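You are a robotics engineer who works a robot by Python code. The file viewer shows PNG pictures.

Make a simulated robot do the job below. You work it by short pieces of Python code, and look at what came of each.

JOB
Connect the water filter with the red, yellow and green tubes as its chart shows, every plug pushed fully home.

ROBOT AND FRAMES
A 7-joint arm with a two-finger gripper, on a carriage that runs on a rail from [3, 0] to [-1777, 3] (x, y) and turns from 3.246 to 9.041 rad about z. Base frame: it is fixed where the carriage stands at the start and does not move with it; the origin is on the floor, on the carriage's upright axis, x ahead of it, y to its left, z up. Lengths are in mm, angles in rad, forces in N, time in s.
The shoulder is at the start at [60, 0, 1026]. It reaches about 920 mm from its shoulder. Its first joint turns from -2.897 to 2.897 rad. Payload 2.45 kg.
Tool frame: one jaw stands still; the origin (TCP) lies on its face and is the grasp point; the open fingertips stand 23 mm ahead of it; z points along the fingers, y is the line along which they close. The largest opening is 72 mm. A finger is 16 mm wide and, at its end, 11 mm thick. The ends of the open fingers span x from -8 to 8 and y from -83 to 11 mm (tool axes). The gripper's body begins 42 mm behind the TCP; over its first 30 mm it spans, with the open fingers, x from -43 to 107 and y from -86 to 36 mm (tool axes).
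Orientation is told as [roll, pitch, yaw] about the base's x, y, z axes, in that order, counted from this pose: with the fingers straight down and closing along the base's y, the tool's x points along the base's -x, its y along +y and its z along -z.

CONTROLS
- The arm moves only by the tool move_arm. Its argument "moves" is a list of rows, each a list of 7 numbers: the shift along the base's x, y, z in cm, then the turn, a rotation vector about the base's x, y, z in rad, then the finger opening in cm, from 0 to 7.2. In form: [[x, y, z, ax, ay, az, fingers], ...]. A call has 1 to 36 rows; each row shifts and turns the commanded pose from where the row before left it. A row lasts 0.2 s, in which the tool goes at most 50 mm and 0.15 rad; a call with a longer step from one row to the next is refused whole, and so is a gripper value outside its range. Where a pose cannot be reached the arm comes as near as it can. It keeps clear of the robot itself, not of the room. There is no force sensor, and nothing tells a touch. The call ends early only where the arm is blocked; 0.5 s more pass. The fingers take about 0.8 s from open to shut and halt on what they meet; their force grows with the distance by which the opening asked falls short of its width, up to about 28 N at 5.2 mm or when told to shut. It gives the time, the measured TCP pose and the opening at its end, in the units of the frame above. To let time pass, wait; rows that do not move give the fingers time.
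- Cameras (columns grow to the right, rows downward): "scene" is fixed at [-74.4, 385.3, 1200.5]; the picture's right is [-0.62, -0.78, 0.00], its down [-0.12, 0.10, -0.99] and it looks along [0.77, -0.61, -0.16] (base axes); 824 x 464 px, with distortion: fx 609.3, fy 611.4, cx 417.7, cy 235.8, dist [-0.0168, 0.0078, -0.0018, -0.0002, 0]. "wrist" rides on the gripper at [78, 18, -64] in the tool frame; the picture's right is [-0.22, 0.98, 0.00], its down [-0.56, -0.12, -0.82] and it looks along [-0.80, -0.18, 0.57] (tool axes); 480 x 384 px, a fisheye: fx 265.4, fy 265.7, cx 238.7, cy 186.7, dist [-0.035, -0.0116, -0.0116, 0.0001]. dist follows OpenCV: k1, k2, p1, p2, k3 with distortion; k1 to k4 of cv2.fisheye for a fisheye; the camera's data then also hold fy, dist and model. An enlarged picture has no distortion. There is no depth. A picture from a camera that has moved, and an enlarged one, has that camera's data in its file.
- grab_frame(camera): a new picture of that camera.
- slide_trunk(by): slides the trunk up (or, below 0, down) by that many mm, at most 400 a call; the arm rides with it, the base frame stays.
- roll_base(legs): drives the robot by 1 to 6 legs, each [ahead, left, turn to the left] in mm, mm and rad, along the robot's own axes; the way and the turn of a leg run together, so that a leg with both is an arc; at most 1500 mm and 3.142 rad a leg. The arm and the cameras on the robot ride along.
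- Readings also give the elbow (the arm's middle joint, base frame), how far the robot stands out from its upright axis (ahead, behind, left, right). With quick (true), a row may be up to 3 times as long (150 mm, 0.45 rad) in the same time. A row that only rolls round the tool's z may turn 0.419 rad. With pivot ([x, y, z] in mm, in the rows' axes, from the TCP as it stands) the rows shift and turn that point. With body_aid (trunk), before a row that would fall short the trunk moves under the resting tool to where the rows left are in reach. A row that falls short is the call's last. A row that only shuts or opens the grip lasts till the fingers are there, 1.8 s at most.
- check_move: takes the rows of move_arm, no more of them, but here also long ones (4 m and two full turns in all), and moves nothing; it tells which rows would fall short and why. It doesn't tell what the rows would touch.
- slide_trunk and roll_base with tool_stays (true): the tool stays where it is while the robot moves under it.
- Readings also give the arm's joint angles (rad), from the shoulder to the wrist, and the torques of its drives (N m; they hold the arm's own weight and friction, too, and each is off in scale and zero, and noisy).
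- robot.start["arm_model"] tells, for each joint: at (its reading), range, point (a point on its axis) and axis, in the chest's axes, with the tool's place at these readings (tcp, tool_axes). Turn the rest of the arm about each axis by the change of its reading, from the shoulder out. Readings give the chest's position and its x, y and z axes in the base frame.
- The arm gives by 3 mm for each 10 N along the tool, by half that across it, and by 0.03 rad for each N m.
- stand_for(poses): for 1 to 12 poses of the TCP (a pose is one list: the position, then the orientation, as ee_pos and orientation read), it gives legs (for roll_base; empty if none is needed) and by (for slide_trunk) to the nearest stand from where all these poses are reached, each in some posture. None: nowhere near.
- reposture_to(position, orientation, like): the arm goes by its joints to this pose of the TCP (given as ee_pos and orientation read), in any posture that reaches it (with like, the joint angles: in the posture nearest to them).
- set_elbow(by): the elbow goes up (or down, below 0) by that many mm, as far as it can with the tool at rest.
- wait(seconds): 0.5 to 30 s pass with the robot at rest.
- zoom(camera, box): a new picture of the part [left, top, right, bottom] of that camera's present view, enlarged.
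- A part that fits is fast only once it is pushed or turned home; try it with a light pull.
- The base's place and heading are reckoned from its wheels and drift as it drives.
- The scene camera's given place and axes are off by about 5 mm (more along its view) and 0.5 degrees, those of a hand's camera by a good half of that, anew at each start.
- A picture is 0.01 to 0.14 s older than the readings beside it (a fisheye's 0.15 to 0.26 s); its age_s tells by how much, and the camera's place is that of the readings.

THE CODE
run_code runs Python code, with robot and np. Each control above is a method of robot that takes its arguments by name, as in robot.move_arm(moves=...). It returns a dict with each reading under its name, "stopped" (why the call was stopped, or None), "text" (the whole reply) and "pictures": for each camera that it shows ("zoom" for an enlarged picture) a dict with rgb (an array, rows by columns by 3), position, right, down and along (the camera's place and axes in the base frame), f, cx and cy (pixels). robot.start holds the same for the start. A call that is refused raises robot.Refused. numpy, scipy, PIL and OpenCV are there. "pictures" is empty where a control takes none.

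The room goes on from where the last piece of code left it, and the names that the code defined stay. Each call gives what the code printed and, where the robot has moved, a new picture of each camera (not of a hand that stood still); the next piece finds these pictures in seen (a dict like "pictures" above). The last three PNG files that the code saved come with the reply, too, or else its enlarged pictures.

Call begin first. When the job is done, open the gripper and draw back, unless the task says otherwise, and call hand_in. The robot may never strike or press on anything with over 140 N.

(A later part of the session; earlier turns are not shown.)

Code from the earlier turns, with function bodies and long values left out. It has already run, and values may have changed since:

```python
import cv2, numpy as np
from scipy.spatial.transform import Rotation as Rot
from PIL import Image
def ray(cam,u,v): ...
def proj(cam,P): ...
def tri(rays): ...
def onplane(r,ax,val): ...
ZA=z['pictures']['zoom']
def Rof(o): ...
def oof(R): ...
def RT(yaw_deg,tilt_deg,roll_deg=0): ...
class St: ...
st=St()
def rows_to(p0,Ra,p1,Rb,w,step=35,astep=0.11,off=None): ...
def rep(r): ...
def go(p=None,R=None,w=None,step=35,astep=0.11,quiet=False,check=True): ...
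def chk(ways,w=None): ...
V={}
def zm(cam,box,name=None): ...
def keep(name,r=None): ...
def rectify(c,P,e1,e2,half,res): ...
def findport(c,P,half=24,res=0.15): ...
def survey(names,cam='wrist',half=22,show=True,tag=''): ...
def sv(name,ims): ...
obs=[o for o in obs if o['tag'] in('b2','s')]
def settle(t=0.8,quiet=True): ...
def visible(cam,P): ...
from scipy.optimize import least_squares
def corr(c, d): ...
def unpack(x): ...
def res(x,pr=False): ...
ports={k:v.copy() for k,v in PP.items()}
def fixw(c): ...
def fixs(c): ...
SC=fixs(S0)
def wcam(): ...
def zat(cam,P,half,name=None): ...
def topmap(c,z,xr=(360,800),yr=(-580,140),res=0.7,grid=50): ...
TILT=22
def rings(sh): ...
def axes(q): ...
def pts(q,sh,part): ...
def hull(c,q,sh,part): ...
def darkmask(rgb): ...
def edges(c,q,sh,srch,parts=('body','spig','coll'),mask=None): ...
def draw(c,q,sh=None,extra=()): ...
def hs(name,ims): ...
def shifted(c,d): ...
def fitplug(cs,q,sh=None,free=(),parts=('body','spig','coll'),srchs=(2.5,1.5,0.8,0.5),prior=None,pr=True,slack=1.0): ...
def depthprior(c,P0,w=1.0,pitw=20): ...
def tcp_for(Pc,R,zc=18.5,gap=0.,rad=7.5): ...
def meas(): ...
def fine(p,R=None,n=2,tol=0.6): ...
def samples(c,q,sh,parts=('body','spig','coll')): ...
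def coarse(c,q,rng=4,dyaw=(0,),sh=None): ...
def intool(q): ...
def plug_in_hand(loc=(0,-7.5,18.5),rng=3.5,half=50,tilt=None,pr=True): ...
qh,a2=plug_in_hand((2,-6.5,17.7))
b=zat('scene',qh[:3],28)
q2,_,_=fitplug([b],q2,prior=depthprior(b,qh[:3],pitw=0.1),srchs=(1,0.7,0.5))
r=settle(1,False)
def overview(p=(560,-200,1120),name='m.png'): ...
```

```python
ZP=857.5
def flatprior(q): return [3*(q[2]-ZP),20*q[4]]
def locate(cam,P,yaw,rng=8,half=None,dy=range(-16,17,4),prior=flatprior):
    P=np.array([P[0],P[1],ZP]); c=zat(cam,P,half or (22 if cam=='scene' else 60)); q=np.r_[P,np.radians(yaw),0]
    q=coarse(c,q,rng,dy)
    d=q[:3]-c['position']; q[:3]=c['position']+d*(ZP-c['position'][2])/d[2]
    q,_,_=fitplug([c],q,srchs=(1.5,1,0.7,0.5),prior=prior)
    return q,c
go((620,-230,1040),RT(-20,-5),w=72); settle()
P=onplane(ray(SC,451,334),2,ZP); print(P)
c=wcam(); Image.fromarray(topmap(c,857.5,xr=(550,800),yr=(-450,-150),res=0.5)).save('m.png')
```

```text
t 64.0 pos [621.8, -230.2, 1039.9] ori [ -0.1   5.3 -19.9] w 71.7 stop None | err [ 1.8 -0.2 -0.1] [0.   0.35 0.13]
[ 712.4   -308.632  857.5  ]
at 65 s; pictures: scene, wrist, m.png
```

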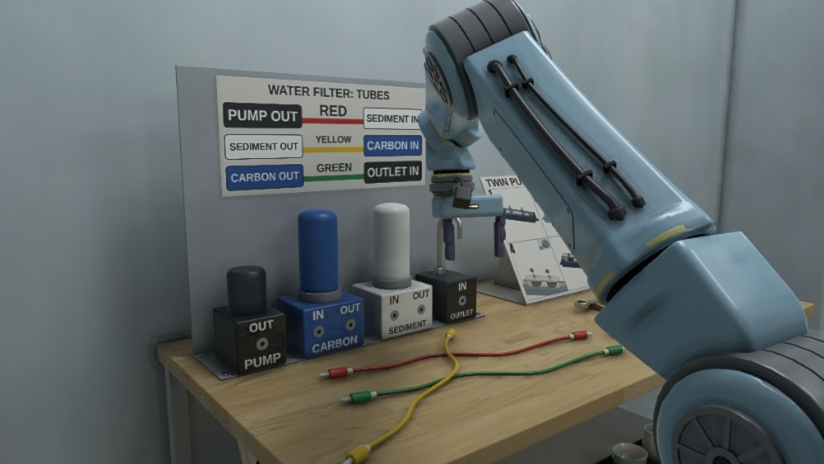

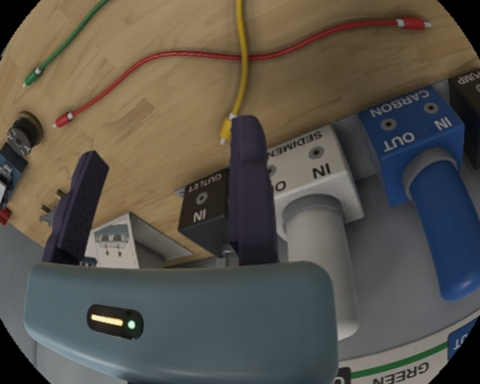

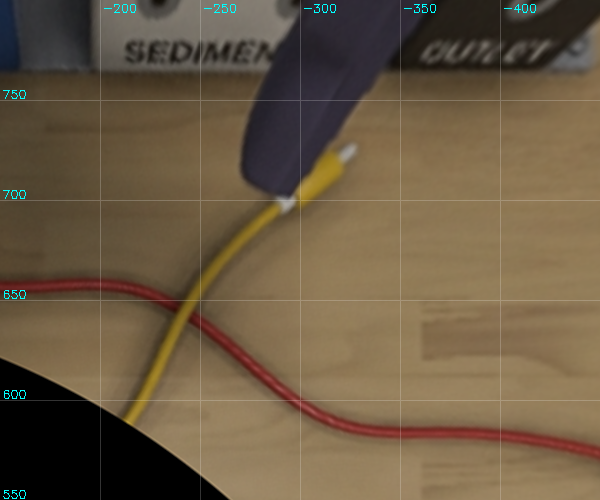

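```python
za=fixs(ZA)
for nm,uv in [('pump TL',(188,290)),('pump TR',(287,277)),('pump BL',(188,403)),('carb TL',(325,268)),('carb TR',(450,248)),('out TL',(630,215)),('out TR',(687,204))]: print(nm,onplane(ray(za,*uv),0,766.5))
for nm,uvs,y in [('carbon cart',[(315,150),(399,150)],-102.4),('carbon collar',[(314,240),(405,235)],-102.4),('pump cyl',[(167,230),(248,225)],24.8),('sed cart',[(471,130),(547,130)],-253)]:
    u=np.mean(uvs,0); Cc=onplane(ray(za,*u),1,y); print(nm,Cc,'dia',(uvs[1][0]-uvs[0][0])*((Cc-za['position'])@za['along'])/za['f'])
print('tap tip',tri([ray(za,652,121),ray(fixw(V['w1']),160,247)]))
def hover(P,yaw,h=50,w=32):
    P=np.array([P[0],P[1],ZP]); R=RT(yaw,TILT); go(tcp_for(P,R,gap=5)+[0,0,h],R,w=w,step=25); settle(0.8)
    q,c=locate('wrist',P,yaw,rng=7); return q,c
go((660,-260,990),RT(-50,15),w=32)
q,c=hover((711,-307),-50); hs('m.png',[draw(c,q)])
```

```text
pump TL [766.5    61.027 940.489]
pump TR [766.5   -14.354 936.43 ]
pump BL [766.5    64.806 858.381]
carb TL [766.5   -45.533 937.851]
carb TR [ 766.5   -157.476  935.019]
out TL [ 766.5   -350.332  934.02 ]
out TR [ 766.5   -421.028  934.18 ]
carbon cart [ 815.822 -102.4   1014.384] dia 67.1884100082768
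carbon collar [ 815.189 -102.4    942.582] dia 73.55075510345934
pump cyl [815.383  24.8   970.297] dia 60.23746525923439
sed cart [ 816.7   -253.    1014.908] dia 66.34188722464012
tap tip (array([ 775.795, -381.96 , 1016.804]), [2.14, 2.14])
t 66.4 pos [660.1, -260.5, 991.8] ori [  0.1 -15.  -50.2] w 32.1 stop None | err [ 0.1 -0.5  1.8] [ 0.03 -0.05 -0.18]
t 67.7 pos [715.1, -293.4, 925.4] ori [ -0.2 -21.7 -50.1] w 32.1 stop None | err [-1.   0.3  0.7] [ 0.08  0.35 -0.22]
plug [ 710.75 -304.97  857.52] yaw -51.6 pitch -2.9 n [123] med|r| 0.04 {} off []
at 68 s; pictures: scene, wrist, m.png
```

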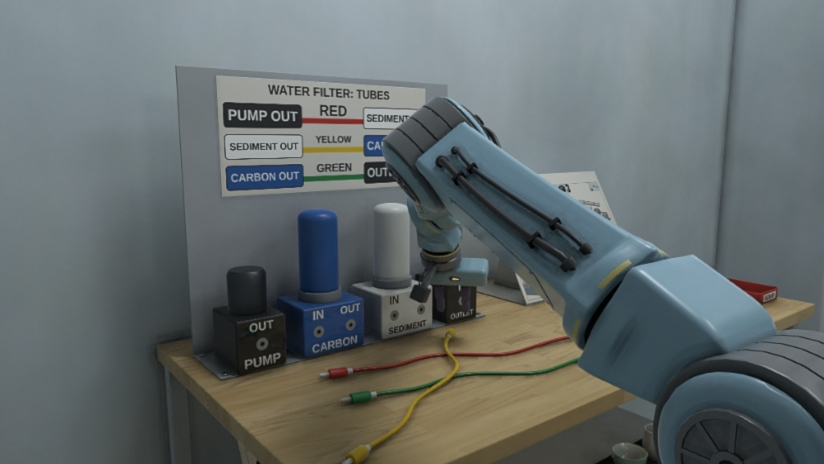

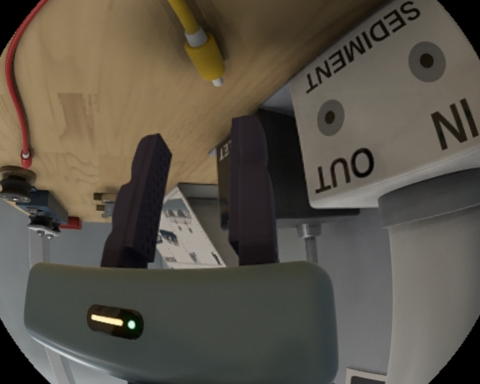

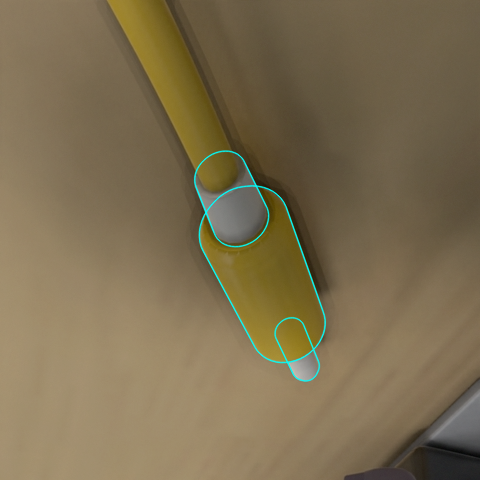

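```python
def pick(q,w=32,xoff=0.):
    yaw=np.degrees(q[3]); R=RT(yaw,TILT); P=q[:3].copy(); P[2]=ZP
    ax=np.array([np.cos(q[3]),np.sin(q[3]),0]); P=P-ax*xoff
    go(tcp_for(P,R,gap=4.5)+[0,0,22],R,w=w,quiet=True,step=20); fine(tcp_for(P,R,gap=4.5)+[0,0,5],n=1,tol=1.0)
    p,Rm=meas(); qq,a=plug_in_hand(Rm.T@(q[:3]-p),rng=5,pr=False)
    # refit with the known height as a soft prior
    qq,_,_=fitplug([a],qq,srchs=(0.6,0.5),prior=lambda q:[0.1*(q[2]-ZP),5*q[4]]); intool(qq)
    P2=qq[:3]-ax*xoff; d=tcp_for(P2,Rm,gap=2.0)-p; print('corr',d.round(1))
    if np.abs(d[:2]).max()>7 or not -8.5<d[2]<-1.5: 
        hs('m.png',[draw(a,qq)]); raise RuntimeError('odd correction')
    go(st.p+d,quiet=True); settle(0.6); print('left',(p+d-meas()[0]).round(1))
    e=p+d-meas()[0]
    if e[2]<-1.0: go(st.p+[0,0,e[2]*0.8],quiet=True); settle(0.6); print('left',(p+d-meas()[0]).round(1))
    go(w=0,quiet=True); settle(0.6,False)
    qh,a2=plug_in_hand((0,-6.5,18)); hs('m.png',[draw(a,qq),draw(a2,qh)])
    return qh
qh=pick(q)
```

```text
fine: at [ 715.2 -292.1  879.9] miss [-0.7 -0.   0.2] cmd-target [-0.5 -0.8 -1. ]
plug [ 710.77 -304.66  857.81] yaw -51.6 pitch -2.7 n [76] med|r| 0.02 {} off []
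in tool [  1.65 -11.28  23.14] axis: side -0.2 tilt 24.5
corr [-1.3 -1.3 -4.9]
left [ 0.1 -0.2  0.4]
t 73.9 pos [713.8, -293.2, 874.6] ori [ -0.1 -21.8 -51.3] w 12.7 stop None | err [-0.3  0.9  0.9] [0.15 0.18 0.29]
plug [ 711.83 -302.34  858.82] yaw -52.4 pitch -2.0 n [58] med|r| 0.03 {} off []
in tool [ 0.37 -7.23 16.85] axis: side -1.0 tilt 23.8
at 74 s; pictures: scene, wrist, m.png
```

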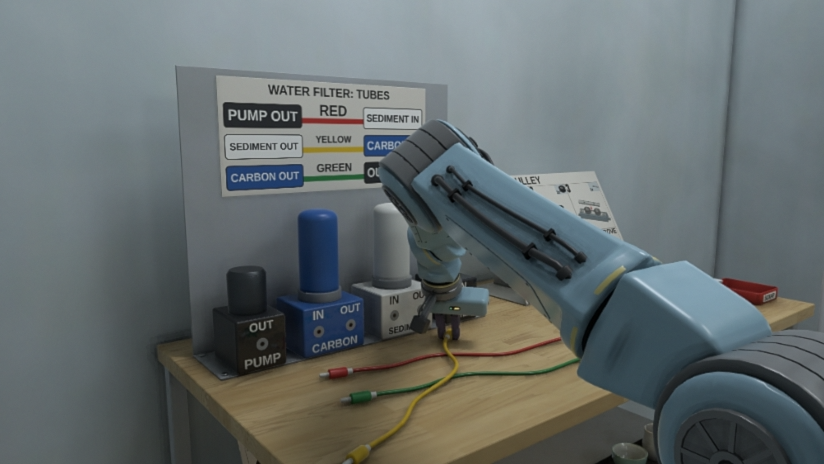

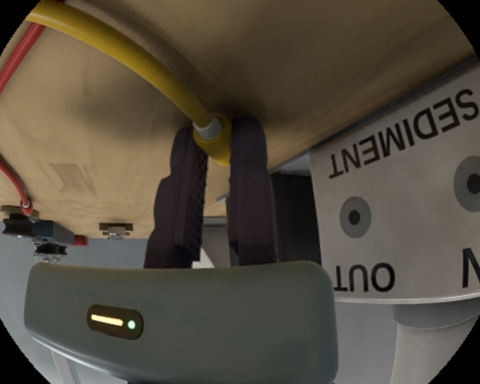

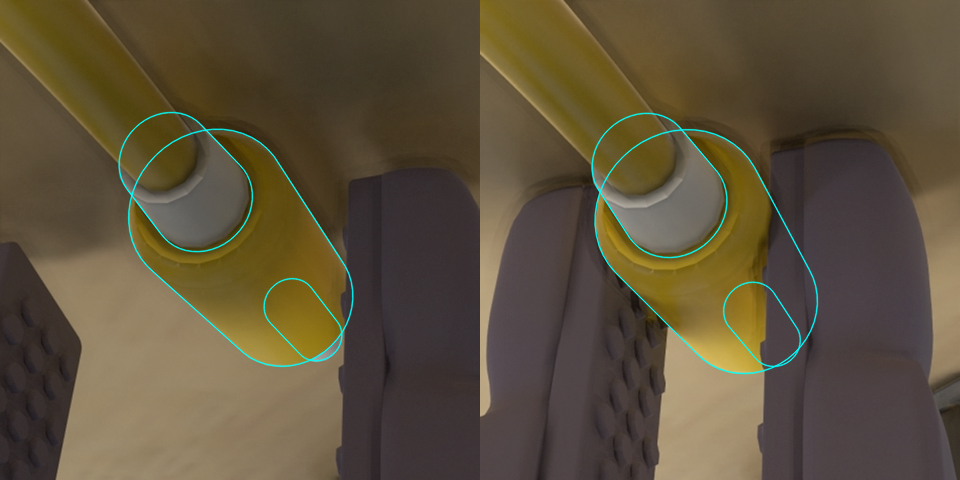

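```python
def carry(P,yaw,step=15,**k):
    R=RT(yaw,TILT); return go(tcp_for(P,R,rad=6.7,zc=18),R,step=step,**k)
ways=[((700,-295,900),-53),((680,-305,950),-58),((570,-355,955),-75),((450,-375,950),-92),((448,-385,885),-92)]
chk([(tcp_for(P,RT(y,TILT)),RT(y,TILT)) for P,y in ways])
for P,y in ways[:4]: carry(P,y)
r=settle(0.8); print(r['text'])
```

```text
every row is in reach
t 75.2 pos [701.4, -286.0, 917.6] ori [  0.  -21.9 -53.1] w 12.7 stop None | err [ 0.1 -0.4  0.9] [ 0.04  0.03 -0.06]
t 76.4 pos [682.3, -294.9, 967.4] ori [  0.1 -22.1 -57.8] w 12.7 stop None | err [0.2 0.8 0.7] [-0.07 -0.11  0.27]
t 78.4 pos [572.7, -345.9, 971.5] ori [  0.1 -22.1 -75.2] w 12.7 stop None | err [-2.   0.9 -0.2] [-0.1  -0.08 -0.21]
t 80.7 pos [455.5, -368.0, 967.4] ori [  0.1 -21.8 -92. ] w 12.7 stop None | err [-1.4  0.5  0.7] [ 0.17 -0.06  0.  ]
time_s: 81.7
ee_pos: [455.7, -368.0, 967.5]
orientation: [-0.001, -0.381, -1.606]
width: 12.7
joint angles: [-0.04, 0.841, -1.063, 1.822, 0.529, 0.768, 0.119]
joint torques: [0.37, -20.14, -5.14, -5.57, 0.04, -0.44, 0.08]
elbow: [375.4, -22.6, 1282.2]
trunk travel left (down, up): [-509.0, 81.0]
robot x, y, heading: [-1.3, 1.7, 0.001]
stands out: [515.0, 1988.0, 218.0, 391.0]
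chest position: [-0.2, -1.0, 1025.9]
chest axes: [[1.0, 0.0, 0.0], [0.0, 1.0, 0.0], [0.0, 0.0, 1.0]]
at 82 s; pictures: scene, wrist
```

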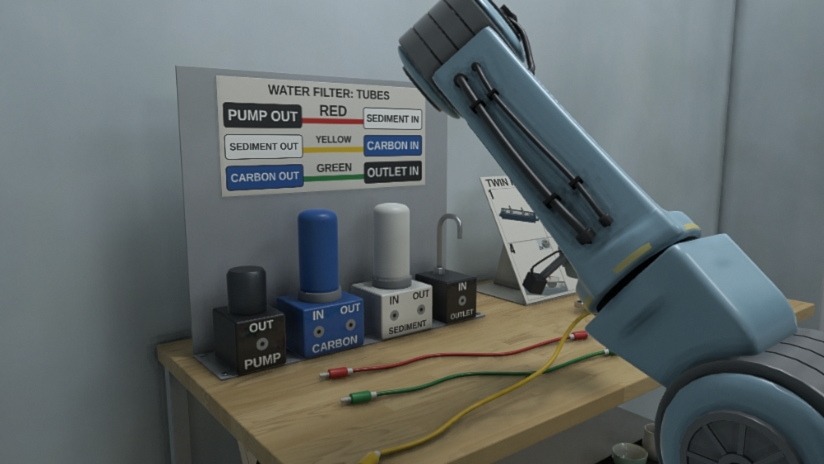

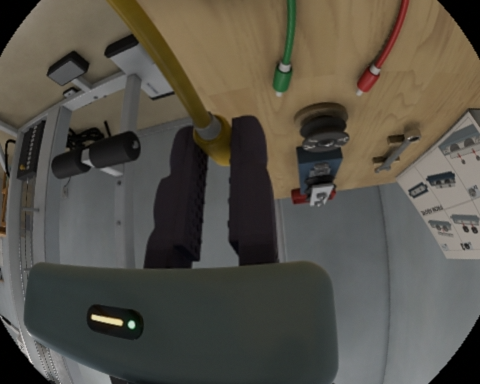

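```python
def putdown(P,yaw):
    carry((P[0],P[1],885),yaw,quiet=True); carry((P[0],P[1],ZP+1.0),yaw,step=8,quiet=True); settle(0.6,False)
    go(w=26,quiet=True); go(st.p+st.R@np.array([0,3,0]),quiet=True); settle(0.5); go(st.p+[0,0,80],step=15)
def overview(p=(500,-200,1150),name='m.png'):
    go(p,RT(0,-30),w=72,quiet=True); settle(); c=wcam(); V['top']=c
    Image.fromarray(topmap(c,856,xr=(380,800))).save(name)
putdown((454,-390),-92)
go((480,-280,1080),RT(-45,0))
overview((560,-200,1170))
```

```text
t 85.0 pos [460.5, -382.3, 875.7] ori [ -0.1 -21.8 -92. ] w 12.7 stop None | err [-0.4  1.2  0.5] [ 0.17  0.05 -0.04]
t 88.3 pos [464.0, -383.8, 956.3] ori [ -0.1 -21.8 -92. ] w 25.9 stop None | err [ 0.1 -0.2  1.1] [ 0.17  0.05 -0.04]
t 90.5 pos [481.5, -281.2, 1081.0] ori [  0.1  -0.1 -44.7] w 25.9 stop None | err [ 1.5 -1.2  1. ] [ 0.   -0.16  0.25]
at 94 s; pictures: scene, wrist, m.png
```

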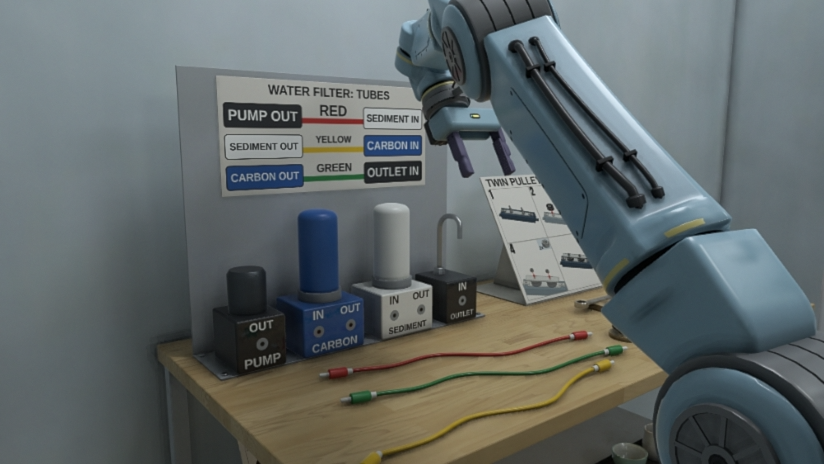

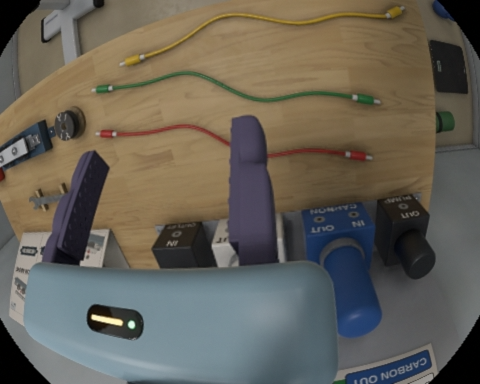

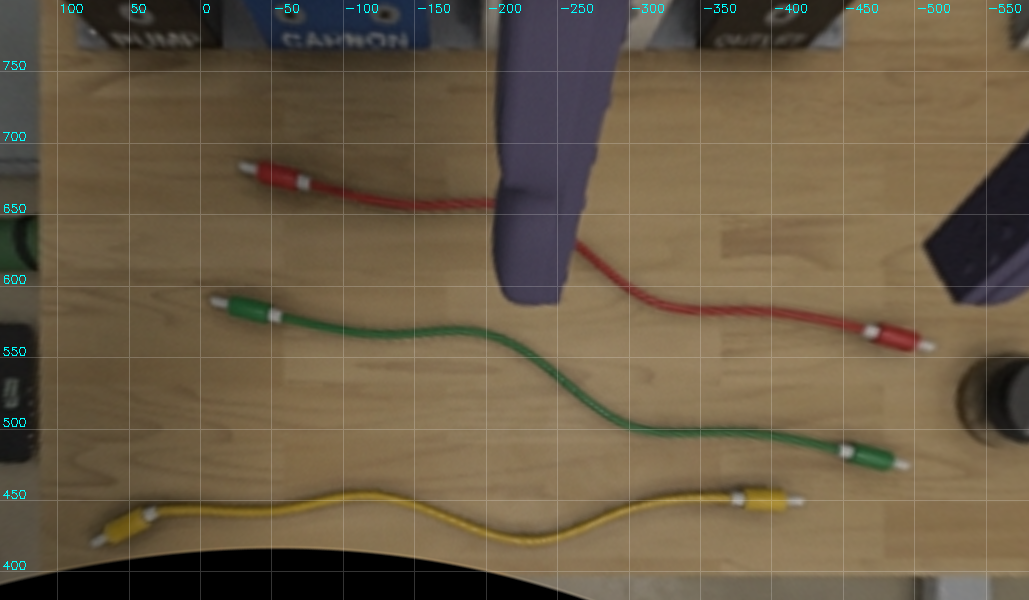

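```python
def clearx(p,R):
    C=np.array([[x,y,z] for x in(-43,107) for y in(-86,36) for z in(-42,-72)])@R.T+p
    k=C[:,0].argmax(); return C[k].round(1),C[:,2].min().round(1)
R=RT(77,TILT); print(clearx(tcp_for((679,-54,ZP),R,gap=2),R))
go((580,-100,1050),RT(40,5),w=32)
go((620,-62,950),RT(77,TILT))
q,c=hover((679,-54),77,h=45); hs('m.png',[draw(c,q)])
```

```text
(array([757.4, -54.4, 929.7]), np.float64(873.5))
t 96.0 pos [581.4, -101.5, 1052.6] ori [ 0.  -4.9 40. ] w 32.0 stop None | err [ 1.4 -1.5  2.6] [-0.05  0.06 -0.01]
t 97.9 pos [619.8, -60.4, 950.1] ori [  0.1 -22.2  77.1] w 32.0 stop None | err [-0.2  1.6  0.1] [0.19 0.06 0.16]
t 98.9 pos [664.6, -58.4, 920.2] ori [  0.1 -22.3  77.1] w 32.0 stop None | err [-0.7 -0.5  0.5] [0.36 0.03 0.11]
plug [678.57 -54.37 856.82] yaw 75.1 pitch -0.4 n [125] med|r| 0.03 {} off []
at 100 s; pictures: scene, wrist, m.png
```

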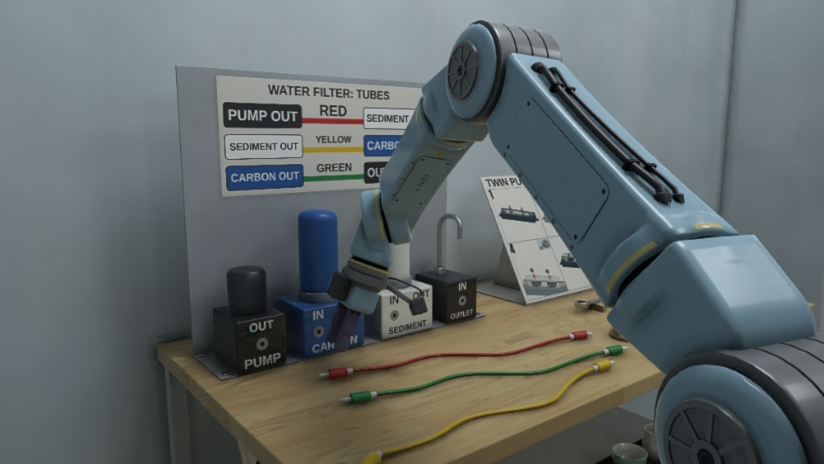

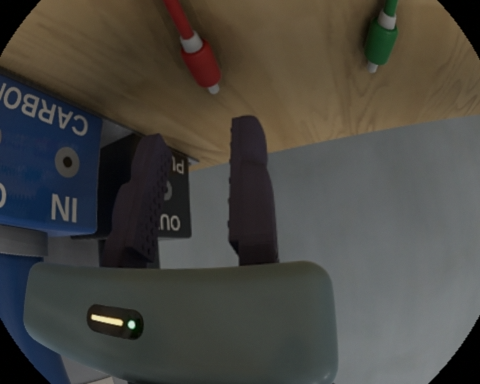

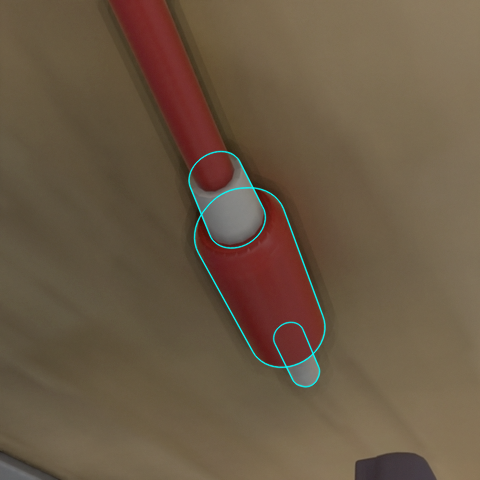

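```python
q[3]=np.radians(76)
qh=pick(q,xoff=1.0)
```

```text
fine: at [665.4 -59.5 878.8] miss [ 0.4 -0.3 -0.9] cmd-target [-0.2 -0.5 -1.1]
plug [678.7  -54.48 858.42] yaw 75.0 pitch -0.3 n [89] med|r| 0.05 {} off []
in tool [  0.24 -11.77  21.89] axis: side -1.2 tilt 22.4
corr [ 2.2 -0.5 -3.2]
left [ 0.   0.4 -1.1]
left [ 0.3 -1.1  0.2]
t 106.3 pos [667.3, -58.9, 875.4] ori [  0.1 -22.2  76.2] w 13.7 stop None | err [0.3 1.3 1. ] [0.19 0.06 0.25]
plug [674.17 -54.67 857.58] yaw 77.0 pitch -0.7 n [62] med|r| 0.03 {} off []
in tool [ 1.4  -5.7  18.66] axis: side 0.8 tilt 22.8
at 106 s; pictures: scene, wrist, m.png
```

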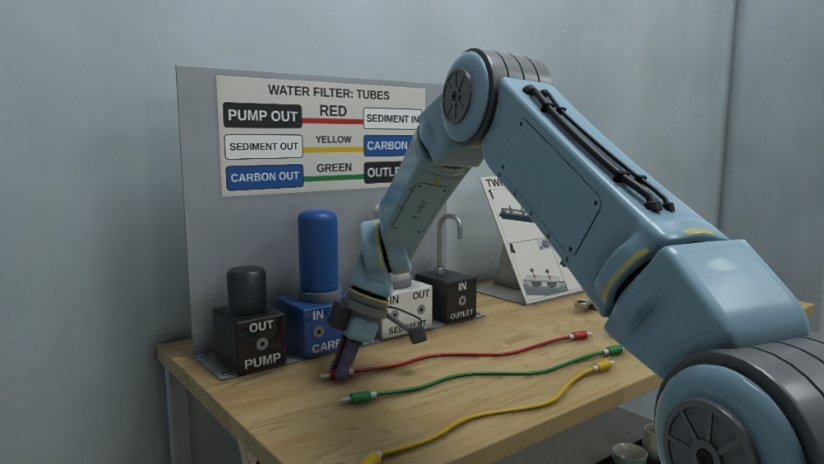

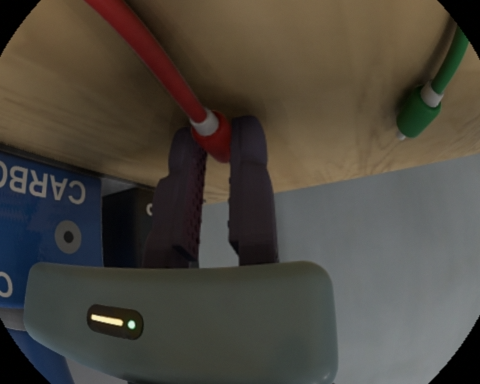

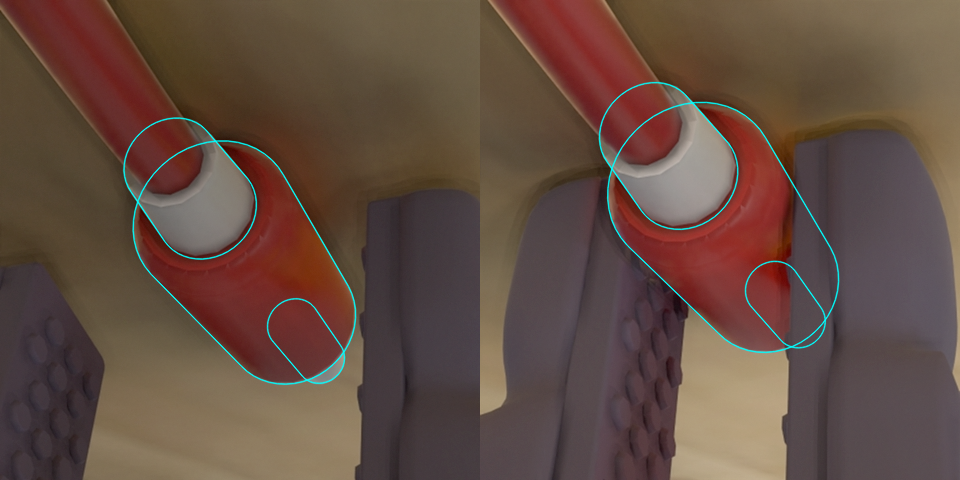

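```python
for P,y in [((665,-52,885),75),((650,0,905),55),((655,28,905),20),((680,25,900),0),((713,24.8,895),0)]:
    R=RT(y,TILT); print(clearx(tcp_for(P,R),R)); carry(P,y,quiet=True)
settle(1,False)
qh,a=plug_in_hand((1,-6,18.5))
b=zat('scene',(745,25,897),24); q2=coarse(b,qh); q2,_,_=fitplug([b],q2,prior=depthprior(b,qh[:3],pitw=0.1),srchs=(1,0.7,0.5))
hs('m.png',[draw(a,qh,extra=[ports['pump']]),draw(b,q2,extra=[ports['pump']])])
```

```text
(array([745.3, -55.7, 957.2]), np.float64(901.0))
(array([724.2, -30.9, 977.2]), np.float64(921.0))
(array([698. , -39.9, 977.2]), np.float64(921.0))
(array([697.2, -53.5, 972.2]), np.float64(916.0))
(array([730.2, -53.7, 967.2]), np.float64(911.0))
t 113.9 pos [706.2, 30.6, 913.7] ori [  0.1 -22.2   0. ] w 13.7 stop None | err [-0.1 -0.9  2. ] [ 0.11 -0.17  0.04]
plug [712.06  25.21 896.25] yaw 0.8 pitch -0.6 n [63] med|r| 0.03 {} off []
in tool [ 1.16 -5.42 18.35] axis: side 0.7 tilt 22.8
plug [712.5   26.75 895.58] yaw 2.1 pitch 1.1 n [47] med|r| 0.03 {} off []
at 115 s; pictures: scene, wrist, m.png
```

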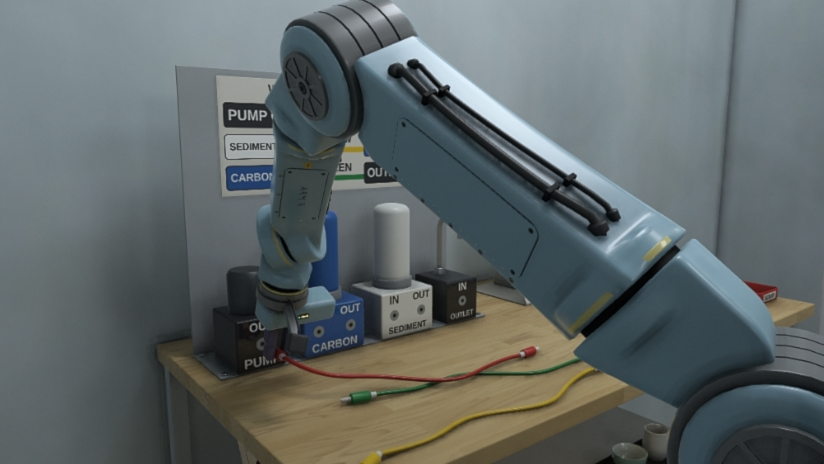

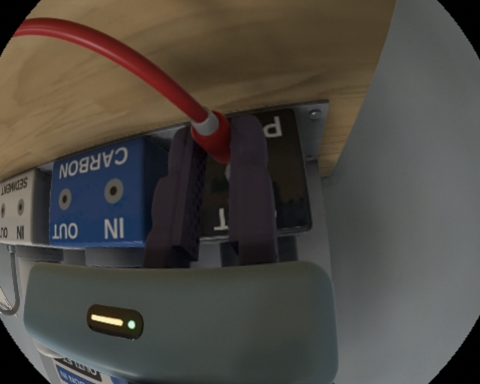

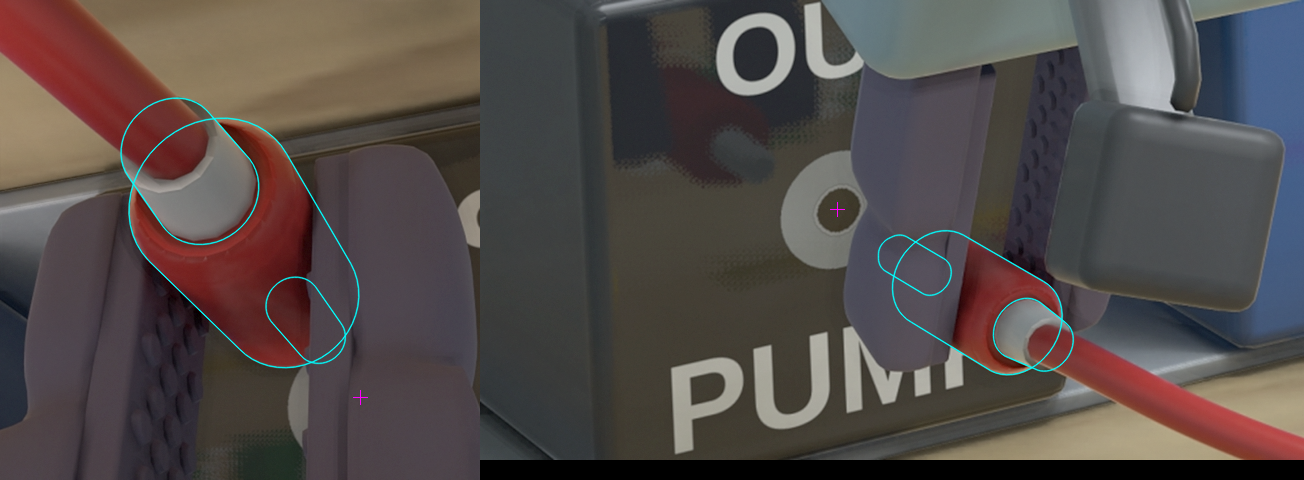

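```python
used=set()
def register(pr=True,skip=()):
    cam=wcam(); O=[]
    for nm,P in ports.items():
        if nm in used or nm in skip: continue
        u,v=proj(cam,P)[0]
        if not(8<u<472 and 15<v<250 and np.hypot(u-240,v-192)<262) or (175<u<280 and v>112) or (150<u<280 and v>170): continue
        dist=np.linalg.norm(P-cam['position']); c=zat('wrist',P,float(np.clip(265*24/dist,20,45)))
        d=findport(c,P,half=16)
        ok=d['score']>4 and d['n']>70 and d['rms']<0.12 and abs(d['r']-9.6)<0.35
        if pr: print('  ',nm,(d['Q']-P).round(2),'r %.2f rms %.2f n %d'%(d['r'],d['rms'],d['n']),ok)
        if ok: O.append((P,c,d['uv'],d['r']))
    p,R=meas()
    def app(c,x):
        Rm=Rot.from_rotvec(x[3:]).as_matrix(); o=dict(c); o['position']=p+x[:3]+Rm@(c['position']-p)
        for k in('right','down','along'): o[k]=Rm@c[k]
        return o
    def rs(x):
        out=[]
        for P,c,uv,r in O:
            c2=app(c,x); out+=list((onplane(ray(c2,*uv),0,P[0])-P)[1:]/0.12)
        return np.array(out+list(x[:3]/1.3)+list(x[3:]/0.003))
    s=least_squares(rs,np.zeros(6),x_scale=[1,1,1,.003,.003,.003]); x=s.x
    if pr: print('  reg shift',x[:3].round(2),'rot',np.degrees(x[3:]).round(2),'cost %.1f'%s.cost,'n',len(O))
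    return (lambda c:app(c,x)),x
def tip(q): return q[:3]+axes(q)[0]*28
hand=dict(loc=np.array([1,-6,18.5]))
def look(port,scene=True,name='m.png',slack=0.25):
    ap,x=register(); qh,a=plug_in_hand(hand['loc'],pr=False); p,R=meas(); hand['loc']=R.T@(qh[:3]-p); intool(qh)
    Rm=Rot.from_rotvec(x[3:]).as_matrix(); ax=Rm@axes(qh)[0]; q=np.r_[p+x[:3]+Rm@(qh[:3]-p),np.arctan2(ax[1],ax[0]),np.arcsin(ax[2])]; a=ap(a)
    P=ports[port]; print('wrist only: centre-port',(q[:3]-P).round(2),'tip-port',(tip(q)-P).round(2),'yaw,pitch',np.degrees(q[3:]).round(1))
    ims=[draw(a,q,extra=[P])]
    b=zat('scene',(q[:3]+P)/2,20)
    if scene:
        q2=coarse(b,q,2.5); d=q2[:3]-q[:3]; b2=shifted(b,[-d@b['right'],-d@b['down']])
        q2,_,_=fitplug([b],q2,prior=lambda z:list(depthprior(b,q[:3],pitw=0)(z))+list(5*(z[3:]-q[3:])),srchs=(0.8,0.6,0.5),pr=False)
        d=q2[:3]-q[:3]; print('scene vs wrist: right %.2f down %.2f'%(d@b['right'],d@b['down']),'yaw,pitch',np.degrees(q2[3:]).round(1))
        ims.append(draw(b,q2,extra=[P]))
    else: ims.append(draw(b,q,extra=[P]))
    hs(name,ims); return q
q=look('pump')
```

```text
cin [ 0.   -1.12  0.93] r 9.57 rms 0.03 n 90 True
   cout [ 0.   -1.14  1.04] r 9.57 rms 0.03 n 90 True
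   sin [ 0.   -1.03  1.17] r 9.57 rms 0.03 n 90 True
  reg shift [ 0.21  1.04 -0.83] rot [ 0.07  0.01 -0.04] cost 0.7 n 3
in tool [ 1.18 -5.42 18.35] axis: side 0.7 tilt 22.8
wrist only: centre-port [-54.22   1.45   0.36] tip-port [-26.22   1.77   0.07] yaw,pitch [ 0.7 -0.6]
scene vs wrist: right -0.45 down -0.08 yaw,pitch [0.8 0. ]
at 116 s; pictures: m.png
```

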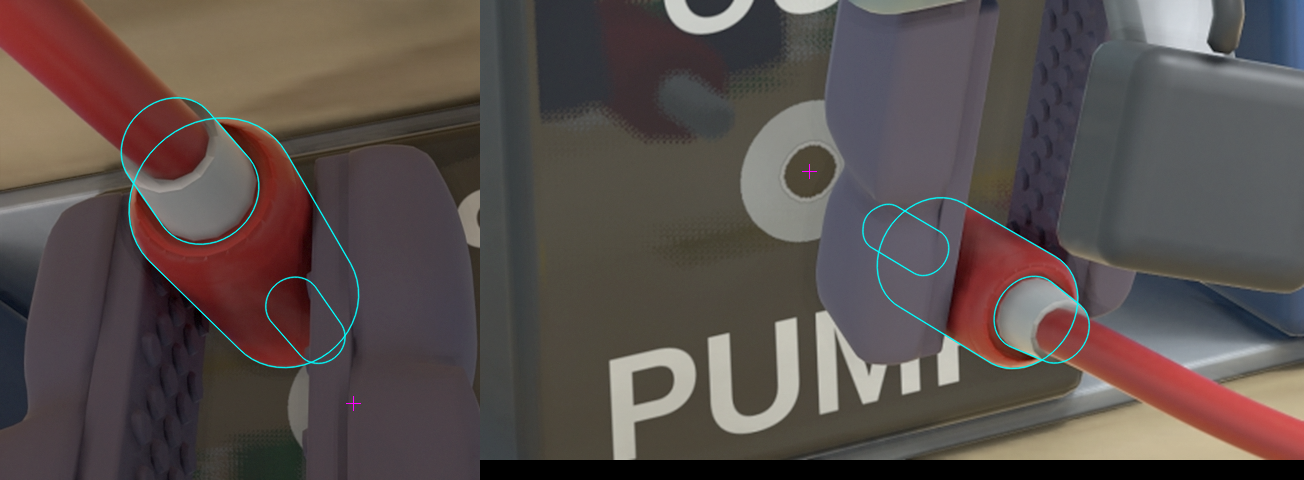

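```python
def aim(q,port,standoff,rot=True,gain=1.0):
    T=tip(q); d=ports[port]+[-standoff,0,0]-T; p,R=meas(); dR=np.eye(3)
    if rot: dR=Rot.from_rotvec([0,q[4]*0.7,-q[3]*0.8]).as_matrix()
    d=d-((dR-np.eye(3))@(T-p)); d[1:]*=gain
    go(st.p+d,dR@st.R,step=8,quiet=True); settle(0.9,False)
aim(q,'pump',4); q=look('pump')
```

```text
t 118.5 pos [729.6, 29.9, 914.8] ori [ -0.2 -22.3  -0.3] w 13.7 stop None | err [ 1.2 -0.1  3.4] [-0.21  0.14  0.15]
   cin [ 0.   -1.76  0.45] r 9.63 rms 0.04 n 90 True
   cout [ 0.   -2.01  0.57] r 9.61 rms 0.03 n 90 True
   sin [ 0.   -2.15  0.75] r 9.59 rms 0.04 n 90 True
  reg shift [ 0.74  1.19 -0.51] rot [ 0.09  0.   -0.06] cost 0.9 n 3
in tool [ 3.5  -6.18 19.4 ] axis: side 0.4 tilt 22.8
wrist only: centre-port [-32.05   0.02  -0.03] tip-port [-4.05 -0.   -0.29] yaw,pitch [-0.  -0.5]
scene vs wrist: right -0.32 down -0.17 yaw,pitch [0.7 0.8]
at 118 s; pictures: scene, wrist, m.png
```

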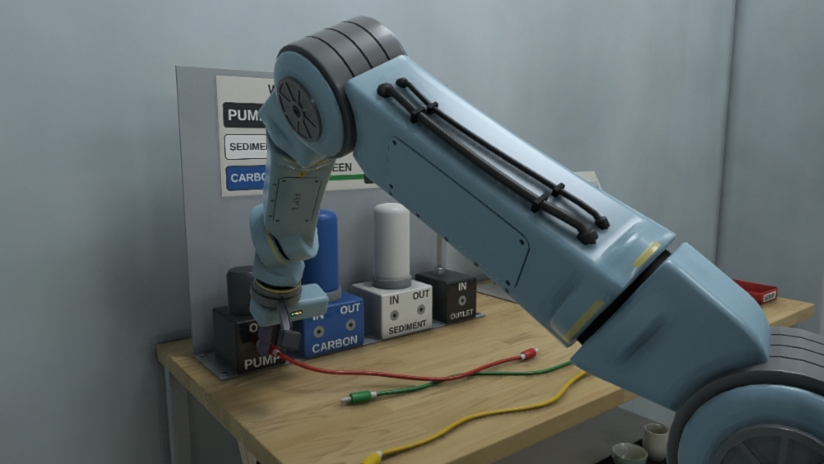

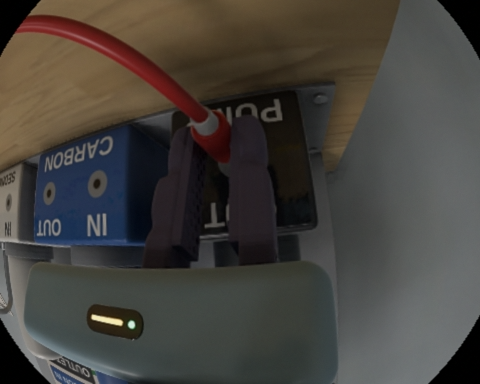

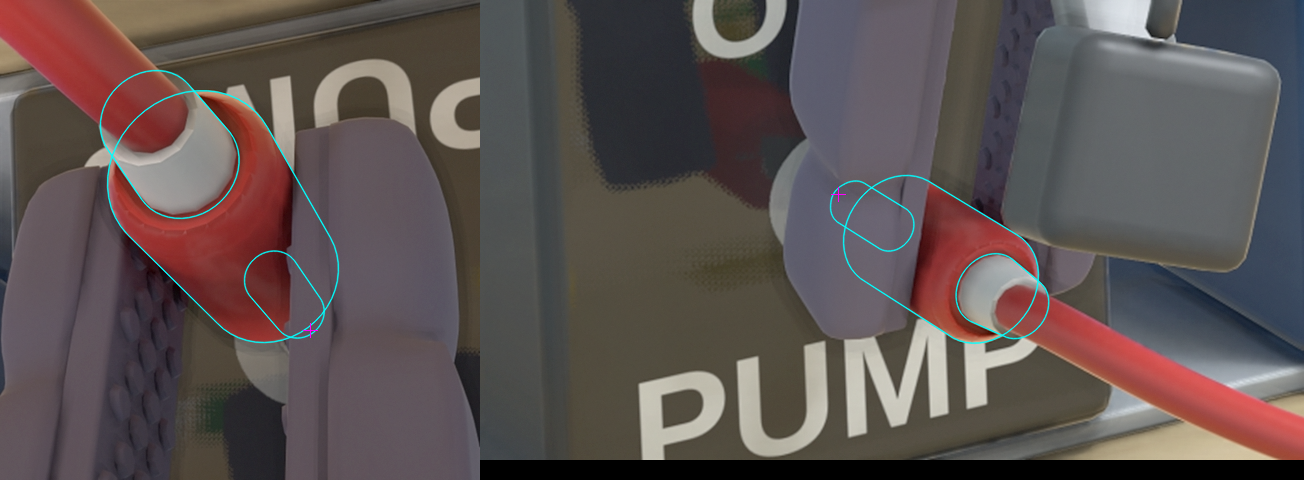

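```python
done=set()
for o in obs:
    if o['cam']=='wrist' and o['tag'] not in done:
        done.add(o['tag']); c=o['c']; R=Rof(c['ori']); print(o['tag'],R.T@(c['position']-c['ee']),R.T@c['along'])
for i in range(4):
    r=robot.wait(seconds=0.5); c=robot.grab_frame(camera='wrist')['pictures']['wrist']; R=Rof(r['orientation'])
    print(r['time_s'],r['ee_pos'],r['orientation'],c['position'],R.T@(c['position']-r['ee_pos']),r['joint angles'],r['joint torques'])
st.last=r
```

```text
b2 [ 79.603  18.938 -64.134] [-0.8   -0.18   0.572]
p0 [ 79.158  19.739 -64.148] [-0.8   -0.18   0.572]
p1 [ 78.048  18.177 -64.639] [-0.8   -0.18   0.572]
p2 [ 79.817  17.869 -65.575] [-0.801 -0.18   0.571]
p3 [ 78.859  16.634 -66.654] [-0.801 -0.179  0.572]
p4 [ 80.463  18.528 -66.171] [-0.798 -0.18   0.575]
p5 [ 79.053  17.916 -66.585] [-0.8   -0.179  0.573]
p6 [ 78.754  18.027 -63.834] [-0.799 -0.18   0.574]
p7 [ 78.609  18.964 -65.684] [-0.799 -0.18   0.573]
119.0 [729.6, 29.9, 914.8] [-0.004, -0.389, -0.005] [630.5  48.8 943.5] [ 80.898  18.147 -64.249] [-0.361, 0.916, -0.543, 1.433, 0.572, 0.668, -0.648] [0.13, -25.86, -2.22, -7.05, 0.25, -0.42, 0.08]
119.5 [729.6, 30.0, 914.8] [-0.004, -0.389, -0.005] [630.5  48.8 943.5] [ 80.897  18.047 -64.249] [-0.361, 0.916, -0.543, 1.433, 0.572, 0.668, -0.648] [0.36, -25.99, -2.4, -7.13, 0.26, -0.44, 0.11]
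120.0 [729.6, 29.9, 914.8] [-0.004, -0.389, -0.005] [630.5  48.7 943.5] [ 80.897  18.047 -64.249] [-0.361, 0.916, -0.543, 1.433, 0.572, 0.668, -0.648] [0.4, -26.08, -2.39, -6.97, 0.28, -0.44, 0.1]
120.5 [729.6, 29.9, 914.8] [-0.004, -0.389, -0.005] [630.5  48.8 943.5] [ 80.898  18.147 -64.249] [-0.361, 0.916, -0.543, 1.433, 0.572, 0.668, -0.648] [0.4, -25.84, -2.17, -7.06, 0.25, -0.46, 0.08]
at 121 s; pictures: scene, wrist
```

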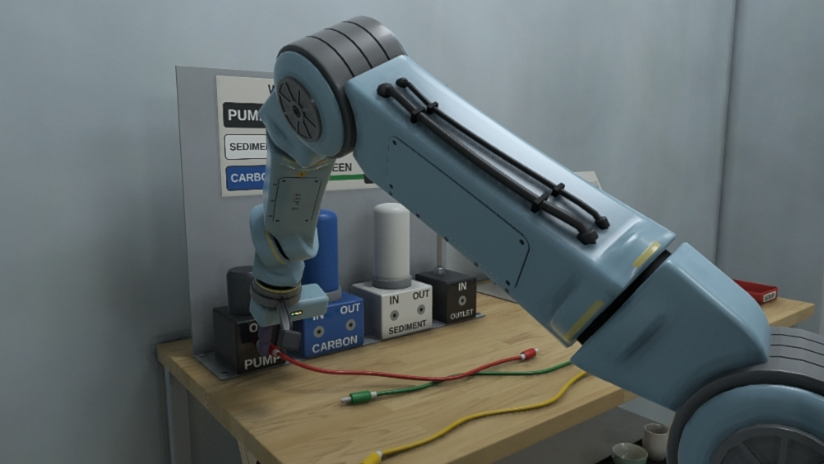

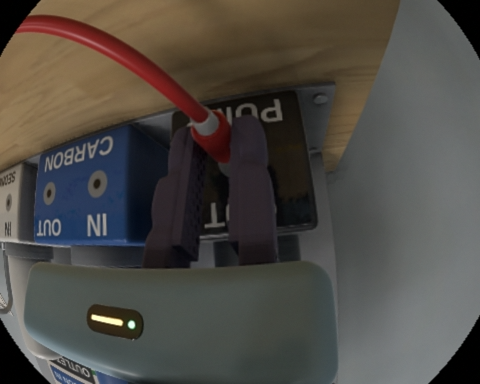

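```python
Ms=[];Ts=[];done=set()
for o in obs:
    if o['cam']=='wrist' and o['tag'] not in done:
        done.add(o['tag']); c=o['c']; R=Rof(c['ori']); Ts.append(R.T@(c['position']-c['ee'])); Ms.append(R.T@np.stack([c['right'],c['down'],c['along']],1))
MT=np.mean(Ts,0); U,_,Vt=np.linalg.svd(np.mean(Ms,0)); MR=U@Vt; print(MT)
def meas():
    c=robot.grab_frame(camera='wrist')['pictures']['wrist']; A=np.stack([c['right'],c['down'],c['along']],1); U,_,Vt=np.linalg.svd(A); R=(U@Vt)@MR.T
    return c['position']-R@MT,R
def push(d,step=2.5):
    go(st.p+np.array(d,float),step=step,quiet=True); r=settle(0.9,False); print('  torques',r['joint torques'])
q=look('pump',scene=False)
push([11,0,0.2]); q=look('pump')
```

```text
[ 79.152  18.31  -65.269]
   cin [ 0.   -1.58  0.47] r 9.62 rms 0.03 n 90 True
   cout [ 0.   -1.81  0.57] r 9.61 rms 0.03 n 90 True
   sin [ 0.   -1.95  0.75] r 9.59 rms 0.03 n 90 True
  reg shift [ 0.67  1.06 -0.52] rot [ 0.08  0.   -0.05] cost 0.8 n 3
in tool [ 1.93 -6.14 18.48] axis: side 0.2 tilt 22.9
wrist only: centre-port [-32.12  -0.01  -0.04] tip-port [-4.13 -0.07 -0.29] yaw,pitch [-0.1 -0.5]
t 122.9 pos [737.7, 30.6, 913.8] ori [ -0.1 -22.3  -0.3] w 13.7 stop None | err [-1.7  0.6  2.2] [-0.05  0.14  0.22]
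  torques [1.61, -26.29, -3.15, -8.31, 0.3, -1.08, 0.09]
   cin [ 0.   -0.35  0.52] r 9.57 rms 0.03 n 90 True
   cout [ 0.   -0.29  0.64] r 9.57 rms 0.03 n 90 True
  reg shift [ 0.02  0.36 -0.41] rot [ 0.07  0.   -0.03] cost 0.2 n 2
in tool [ 1.88 -6.11 18.5 ] axis: side 0.3 tilt 22.8
wrist only: centre-port [-22.8    0.04   0.05] tip-port [ 5.19  0.03 -0.2 ] yaw,pitch [-0.  -0.5]
scene vs wrist: right -0.35 down -0.26 yaw,pitch [0.2 0.1]
at 123 s; pictures: scene, wrist, m.png
```

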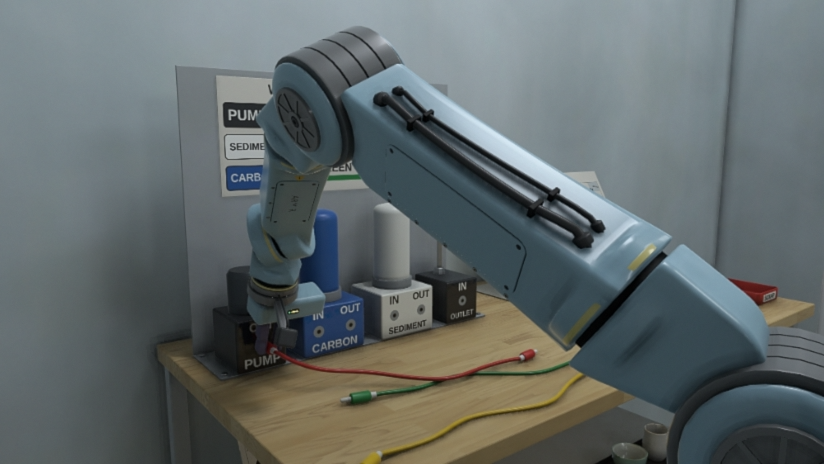

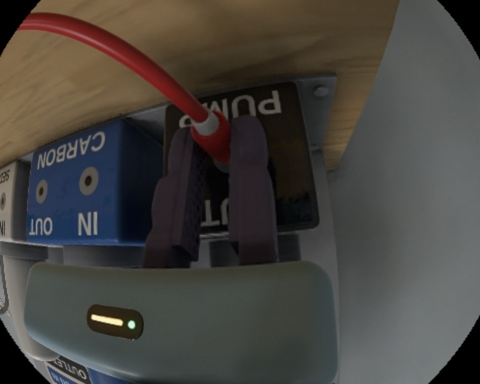

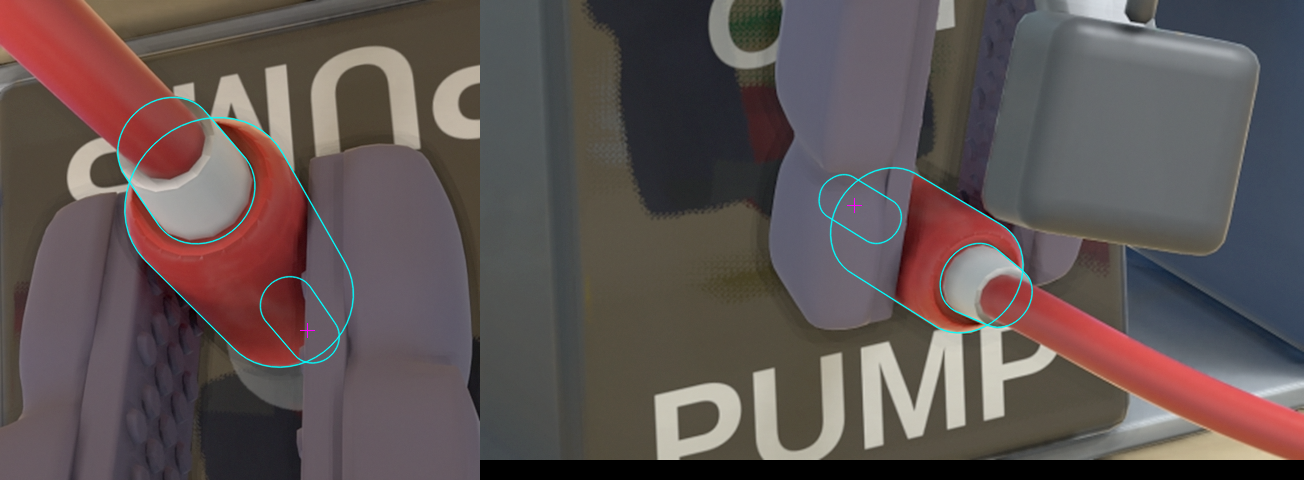

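```python
def register(pr=False,skip=(),_r=register): return _r(pr,skip)
for d in (5,4):
    push([d,0,0]); q=look('pump')
```

```text
t 124.5 pos [741.3, 31.1, 913.9] ori [ -0.1 -22.1  -0.5] w 13.7 stop None | err [-3.1  1.1  2.3] [-0.05  0.31  0.05]
  torques [2.51, -27.11, -3.82, -9.32, 0.36, -1.67, 0.08]
in tool [ 1.9  -6.1  18.48] axis: side 0.2 tilt 22.8
wrist only: centre-port [-18.6   -0.05   0.24] tip-port [ 9.4  -0.08 -0.12] yaw,pitch [-0.1 -0.7]
scene vs wrist: right -0.34 down -0.11 yaw,pitch [1.  0.9]
t 126.1 pos [747.2, 30.9, 913.7] ori [  0.1 -21.9  -0.4] w 13.7 stop None | err [-1.2  0.9  2.1] [0.05 0.48 0.15]
  torques [2.51, -27.38, -4.05, -9.52, 0.36, -1.77, 0.05]
in tool [ 1.97 -6.07 18.42] axis: side 0.1 tilt 22.9
wrist only: centre-port [-14.85  -0.1    0.13] tip-port [13.15 -0.23 -0.31] yaw,pitch [-0.3 -0.9]
scene vs wrist: right -0.29 down -0.14 yaw,pitch [-0.1 -0.1]
at 126 s; pictures: scene, wrist, m.png
```

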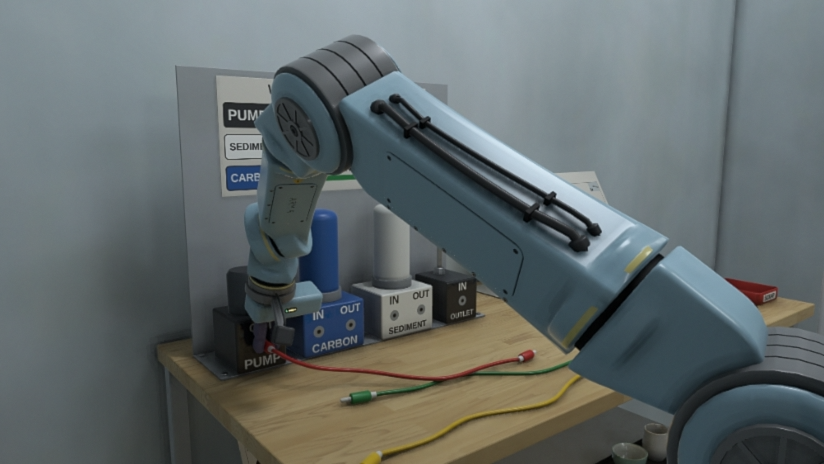

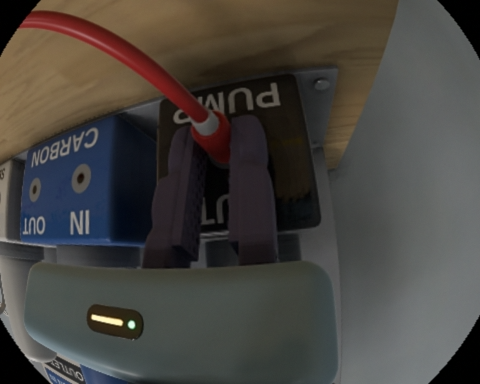

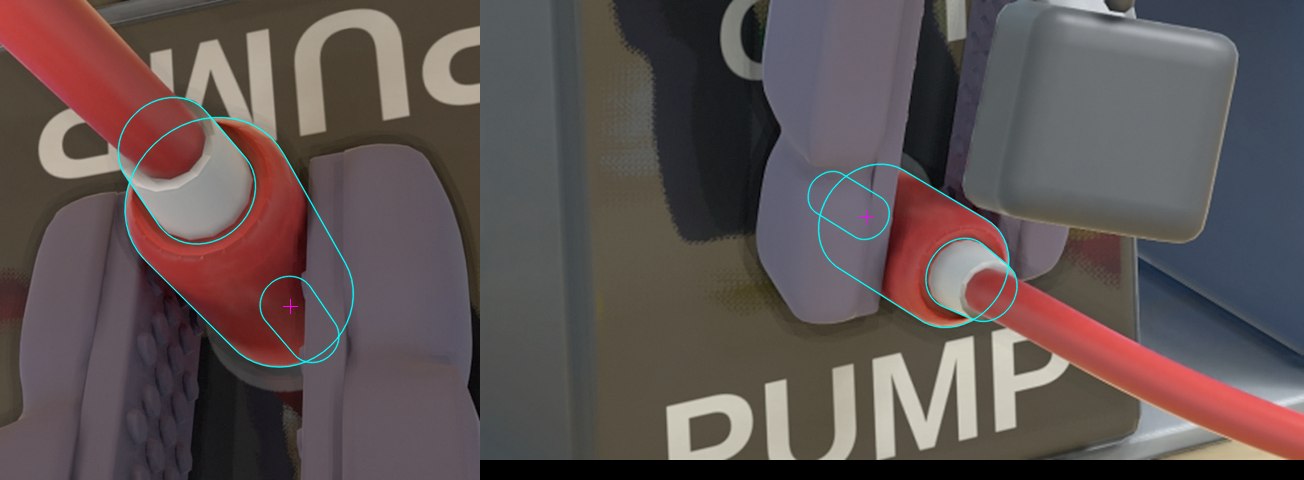

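```python
for d in (2.5,2):
    push([d,0,0]); q=look('pump')
```

```text
t 127.5 pos [748.2, 31.3, 914.4] ori [ -0.1 -21.9  -0.3] w 13.7 stop None | err [-2.7  1.3  2.8] [-0.05  0.54  0.16]
  torques [3.86, -28.1, -4.94, -11.11, 0.42, -2.54, 0.08]
in tool [ 2.01 -6.06 18.41] axis: side 0.1 tilt 23.0
wrist only: centre-port [-13.9    0.29   0.37] tip-port [14.09  0.2  -0.25] yaw,pitch [-0.2 -1.3]
scene vs wrist: right -0.04 down -0.09 yaw,pitch [-0.3 -0.3]
t 128.8 pos [748.3, 31.3, 914.4] ori [  0.4 -21.8  -0.7] w 13.7 stop None | err [-4.6  1.3  2.8] [ 0.38  0.59 -0.01]
  torques [4.21, -27.84, -4.67, -12.61, 0.7, -3.27, 0.03]
in tool [ 1.99 -6.06 18.43] axis: side 0.2 tilt 22.9
wrist only: centre-port [-12.65  -0.56   0.13] tip-port [15.34 -0.78 -0.44] yaw,pitch [-0.4 -1.2]
scene vs wrist: right -0.44 down 0.08 yaw,pitch [0.1 0.1]
at 129 s; pictures: scene, wrist, m.png
```

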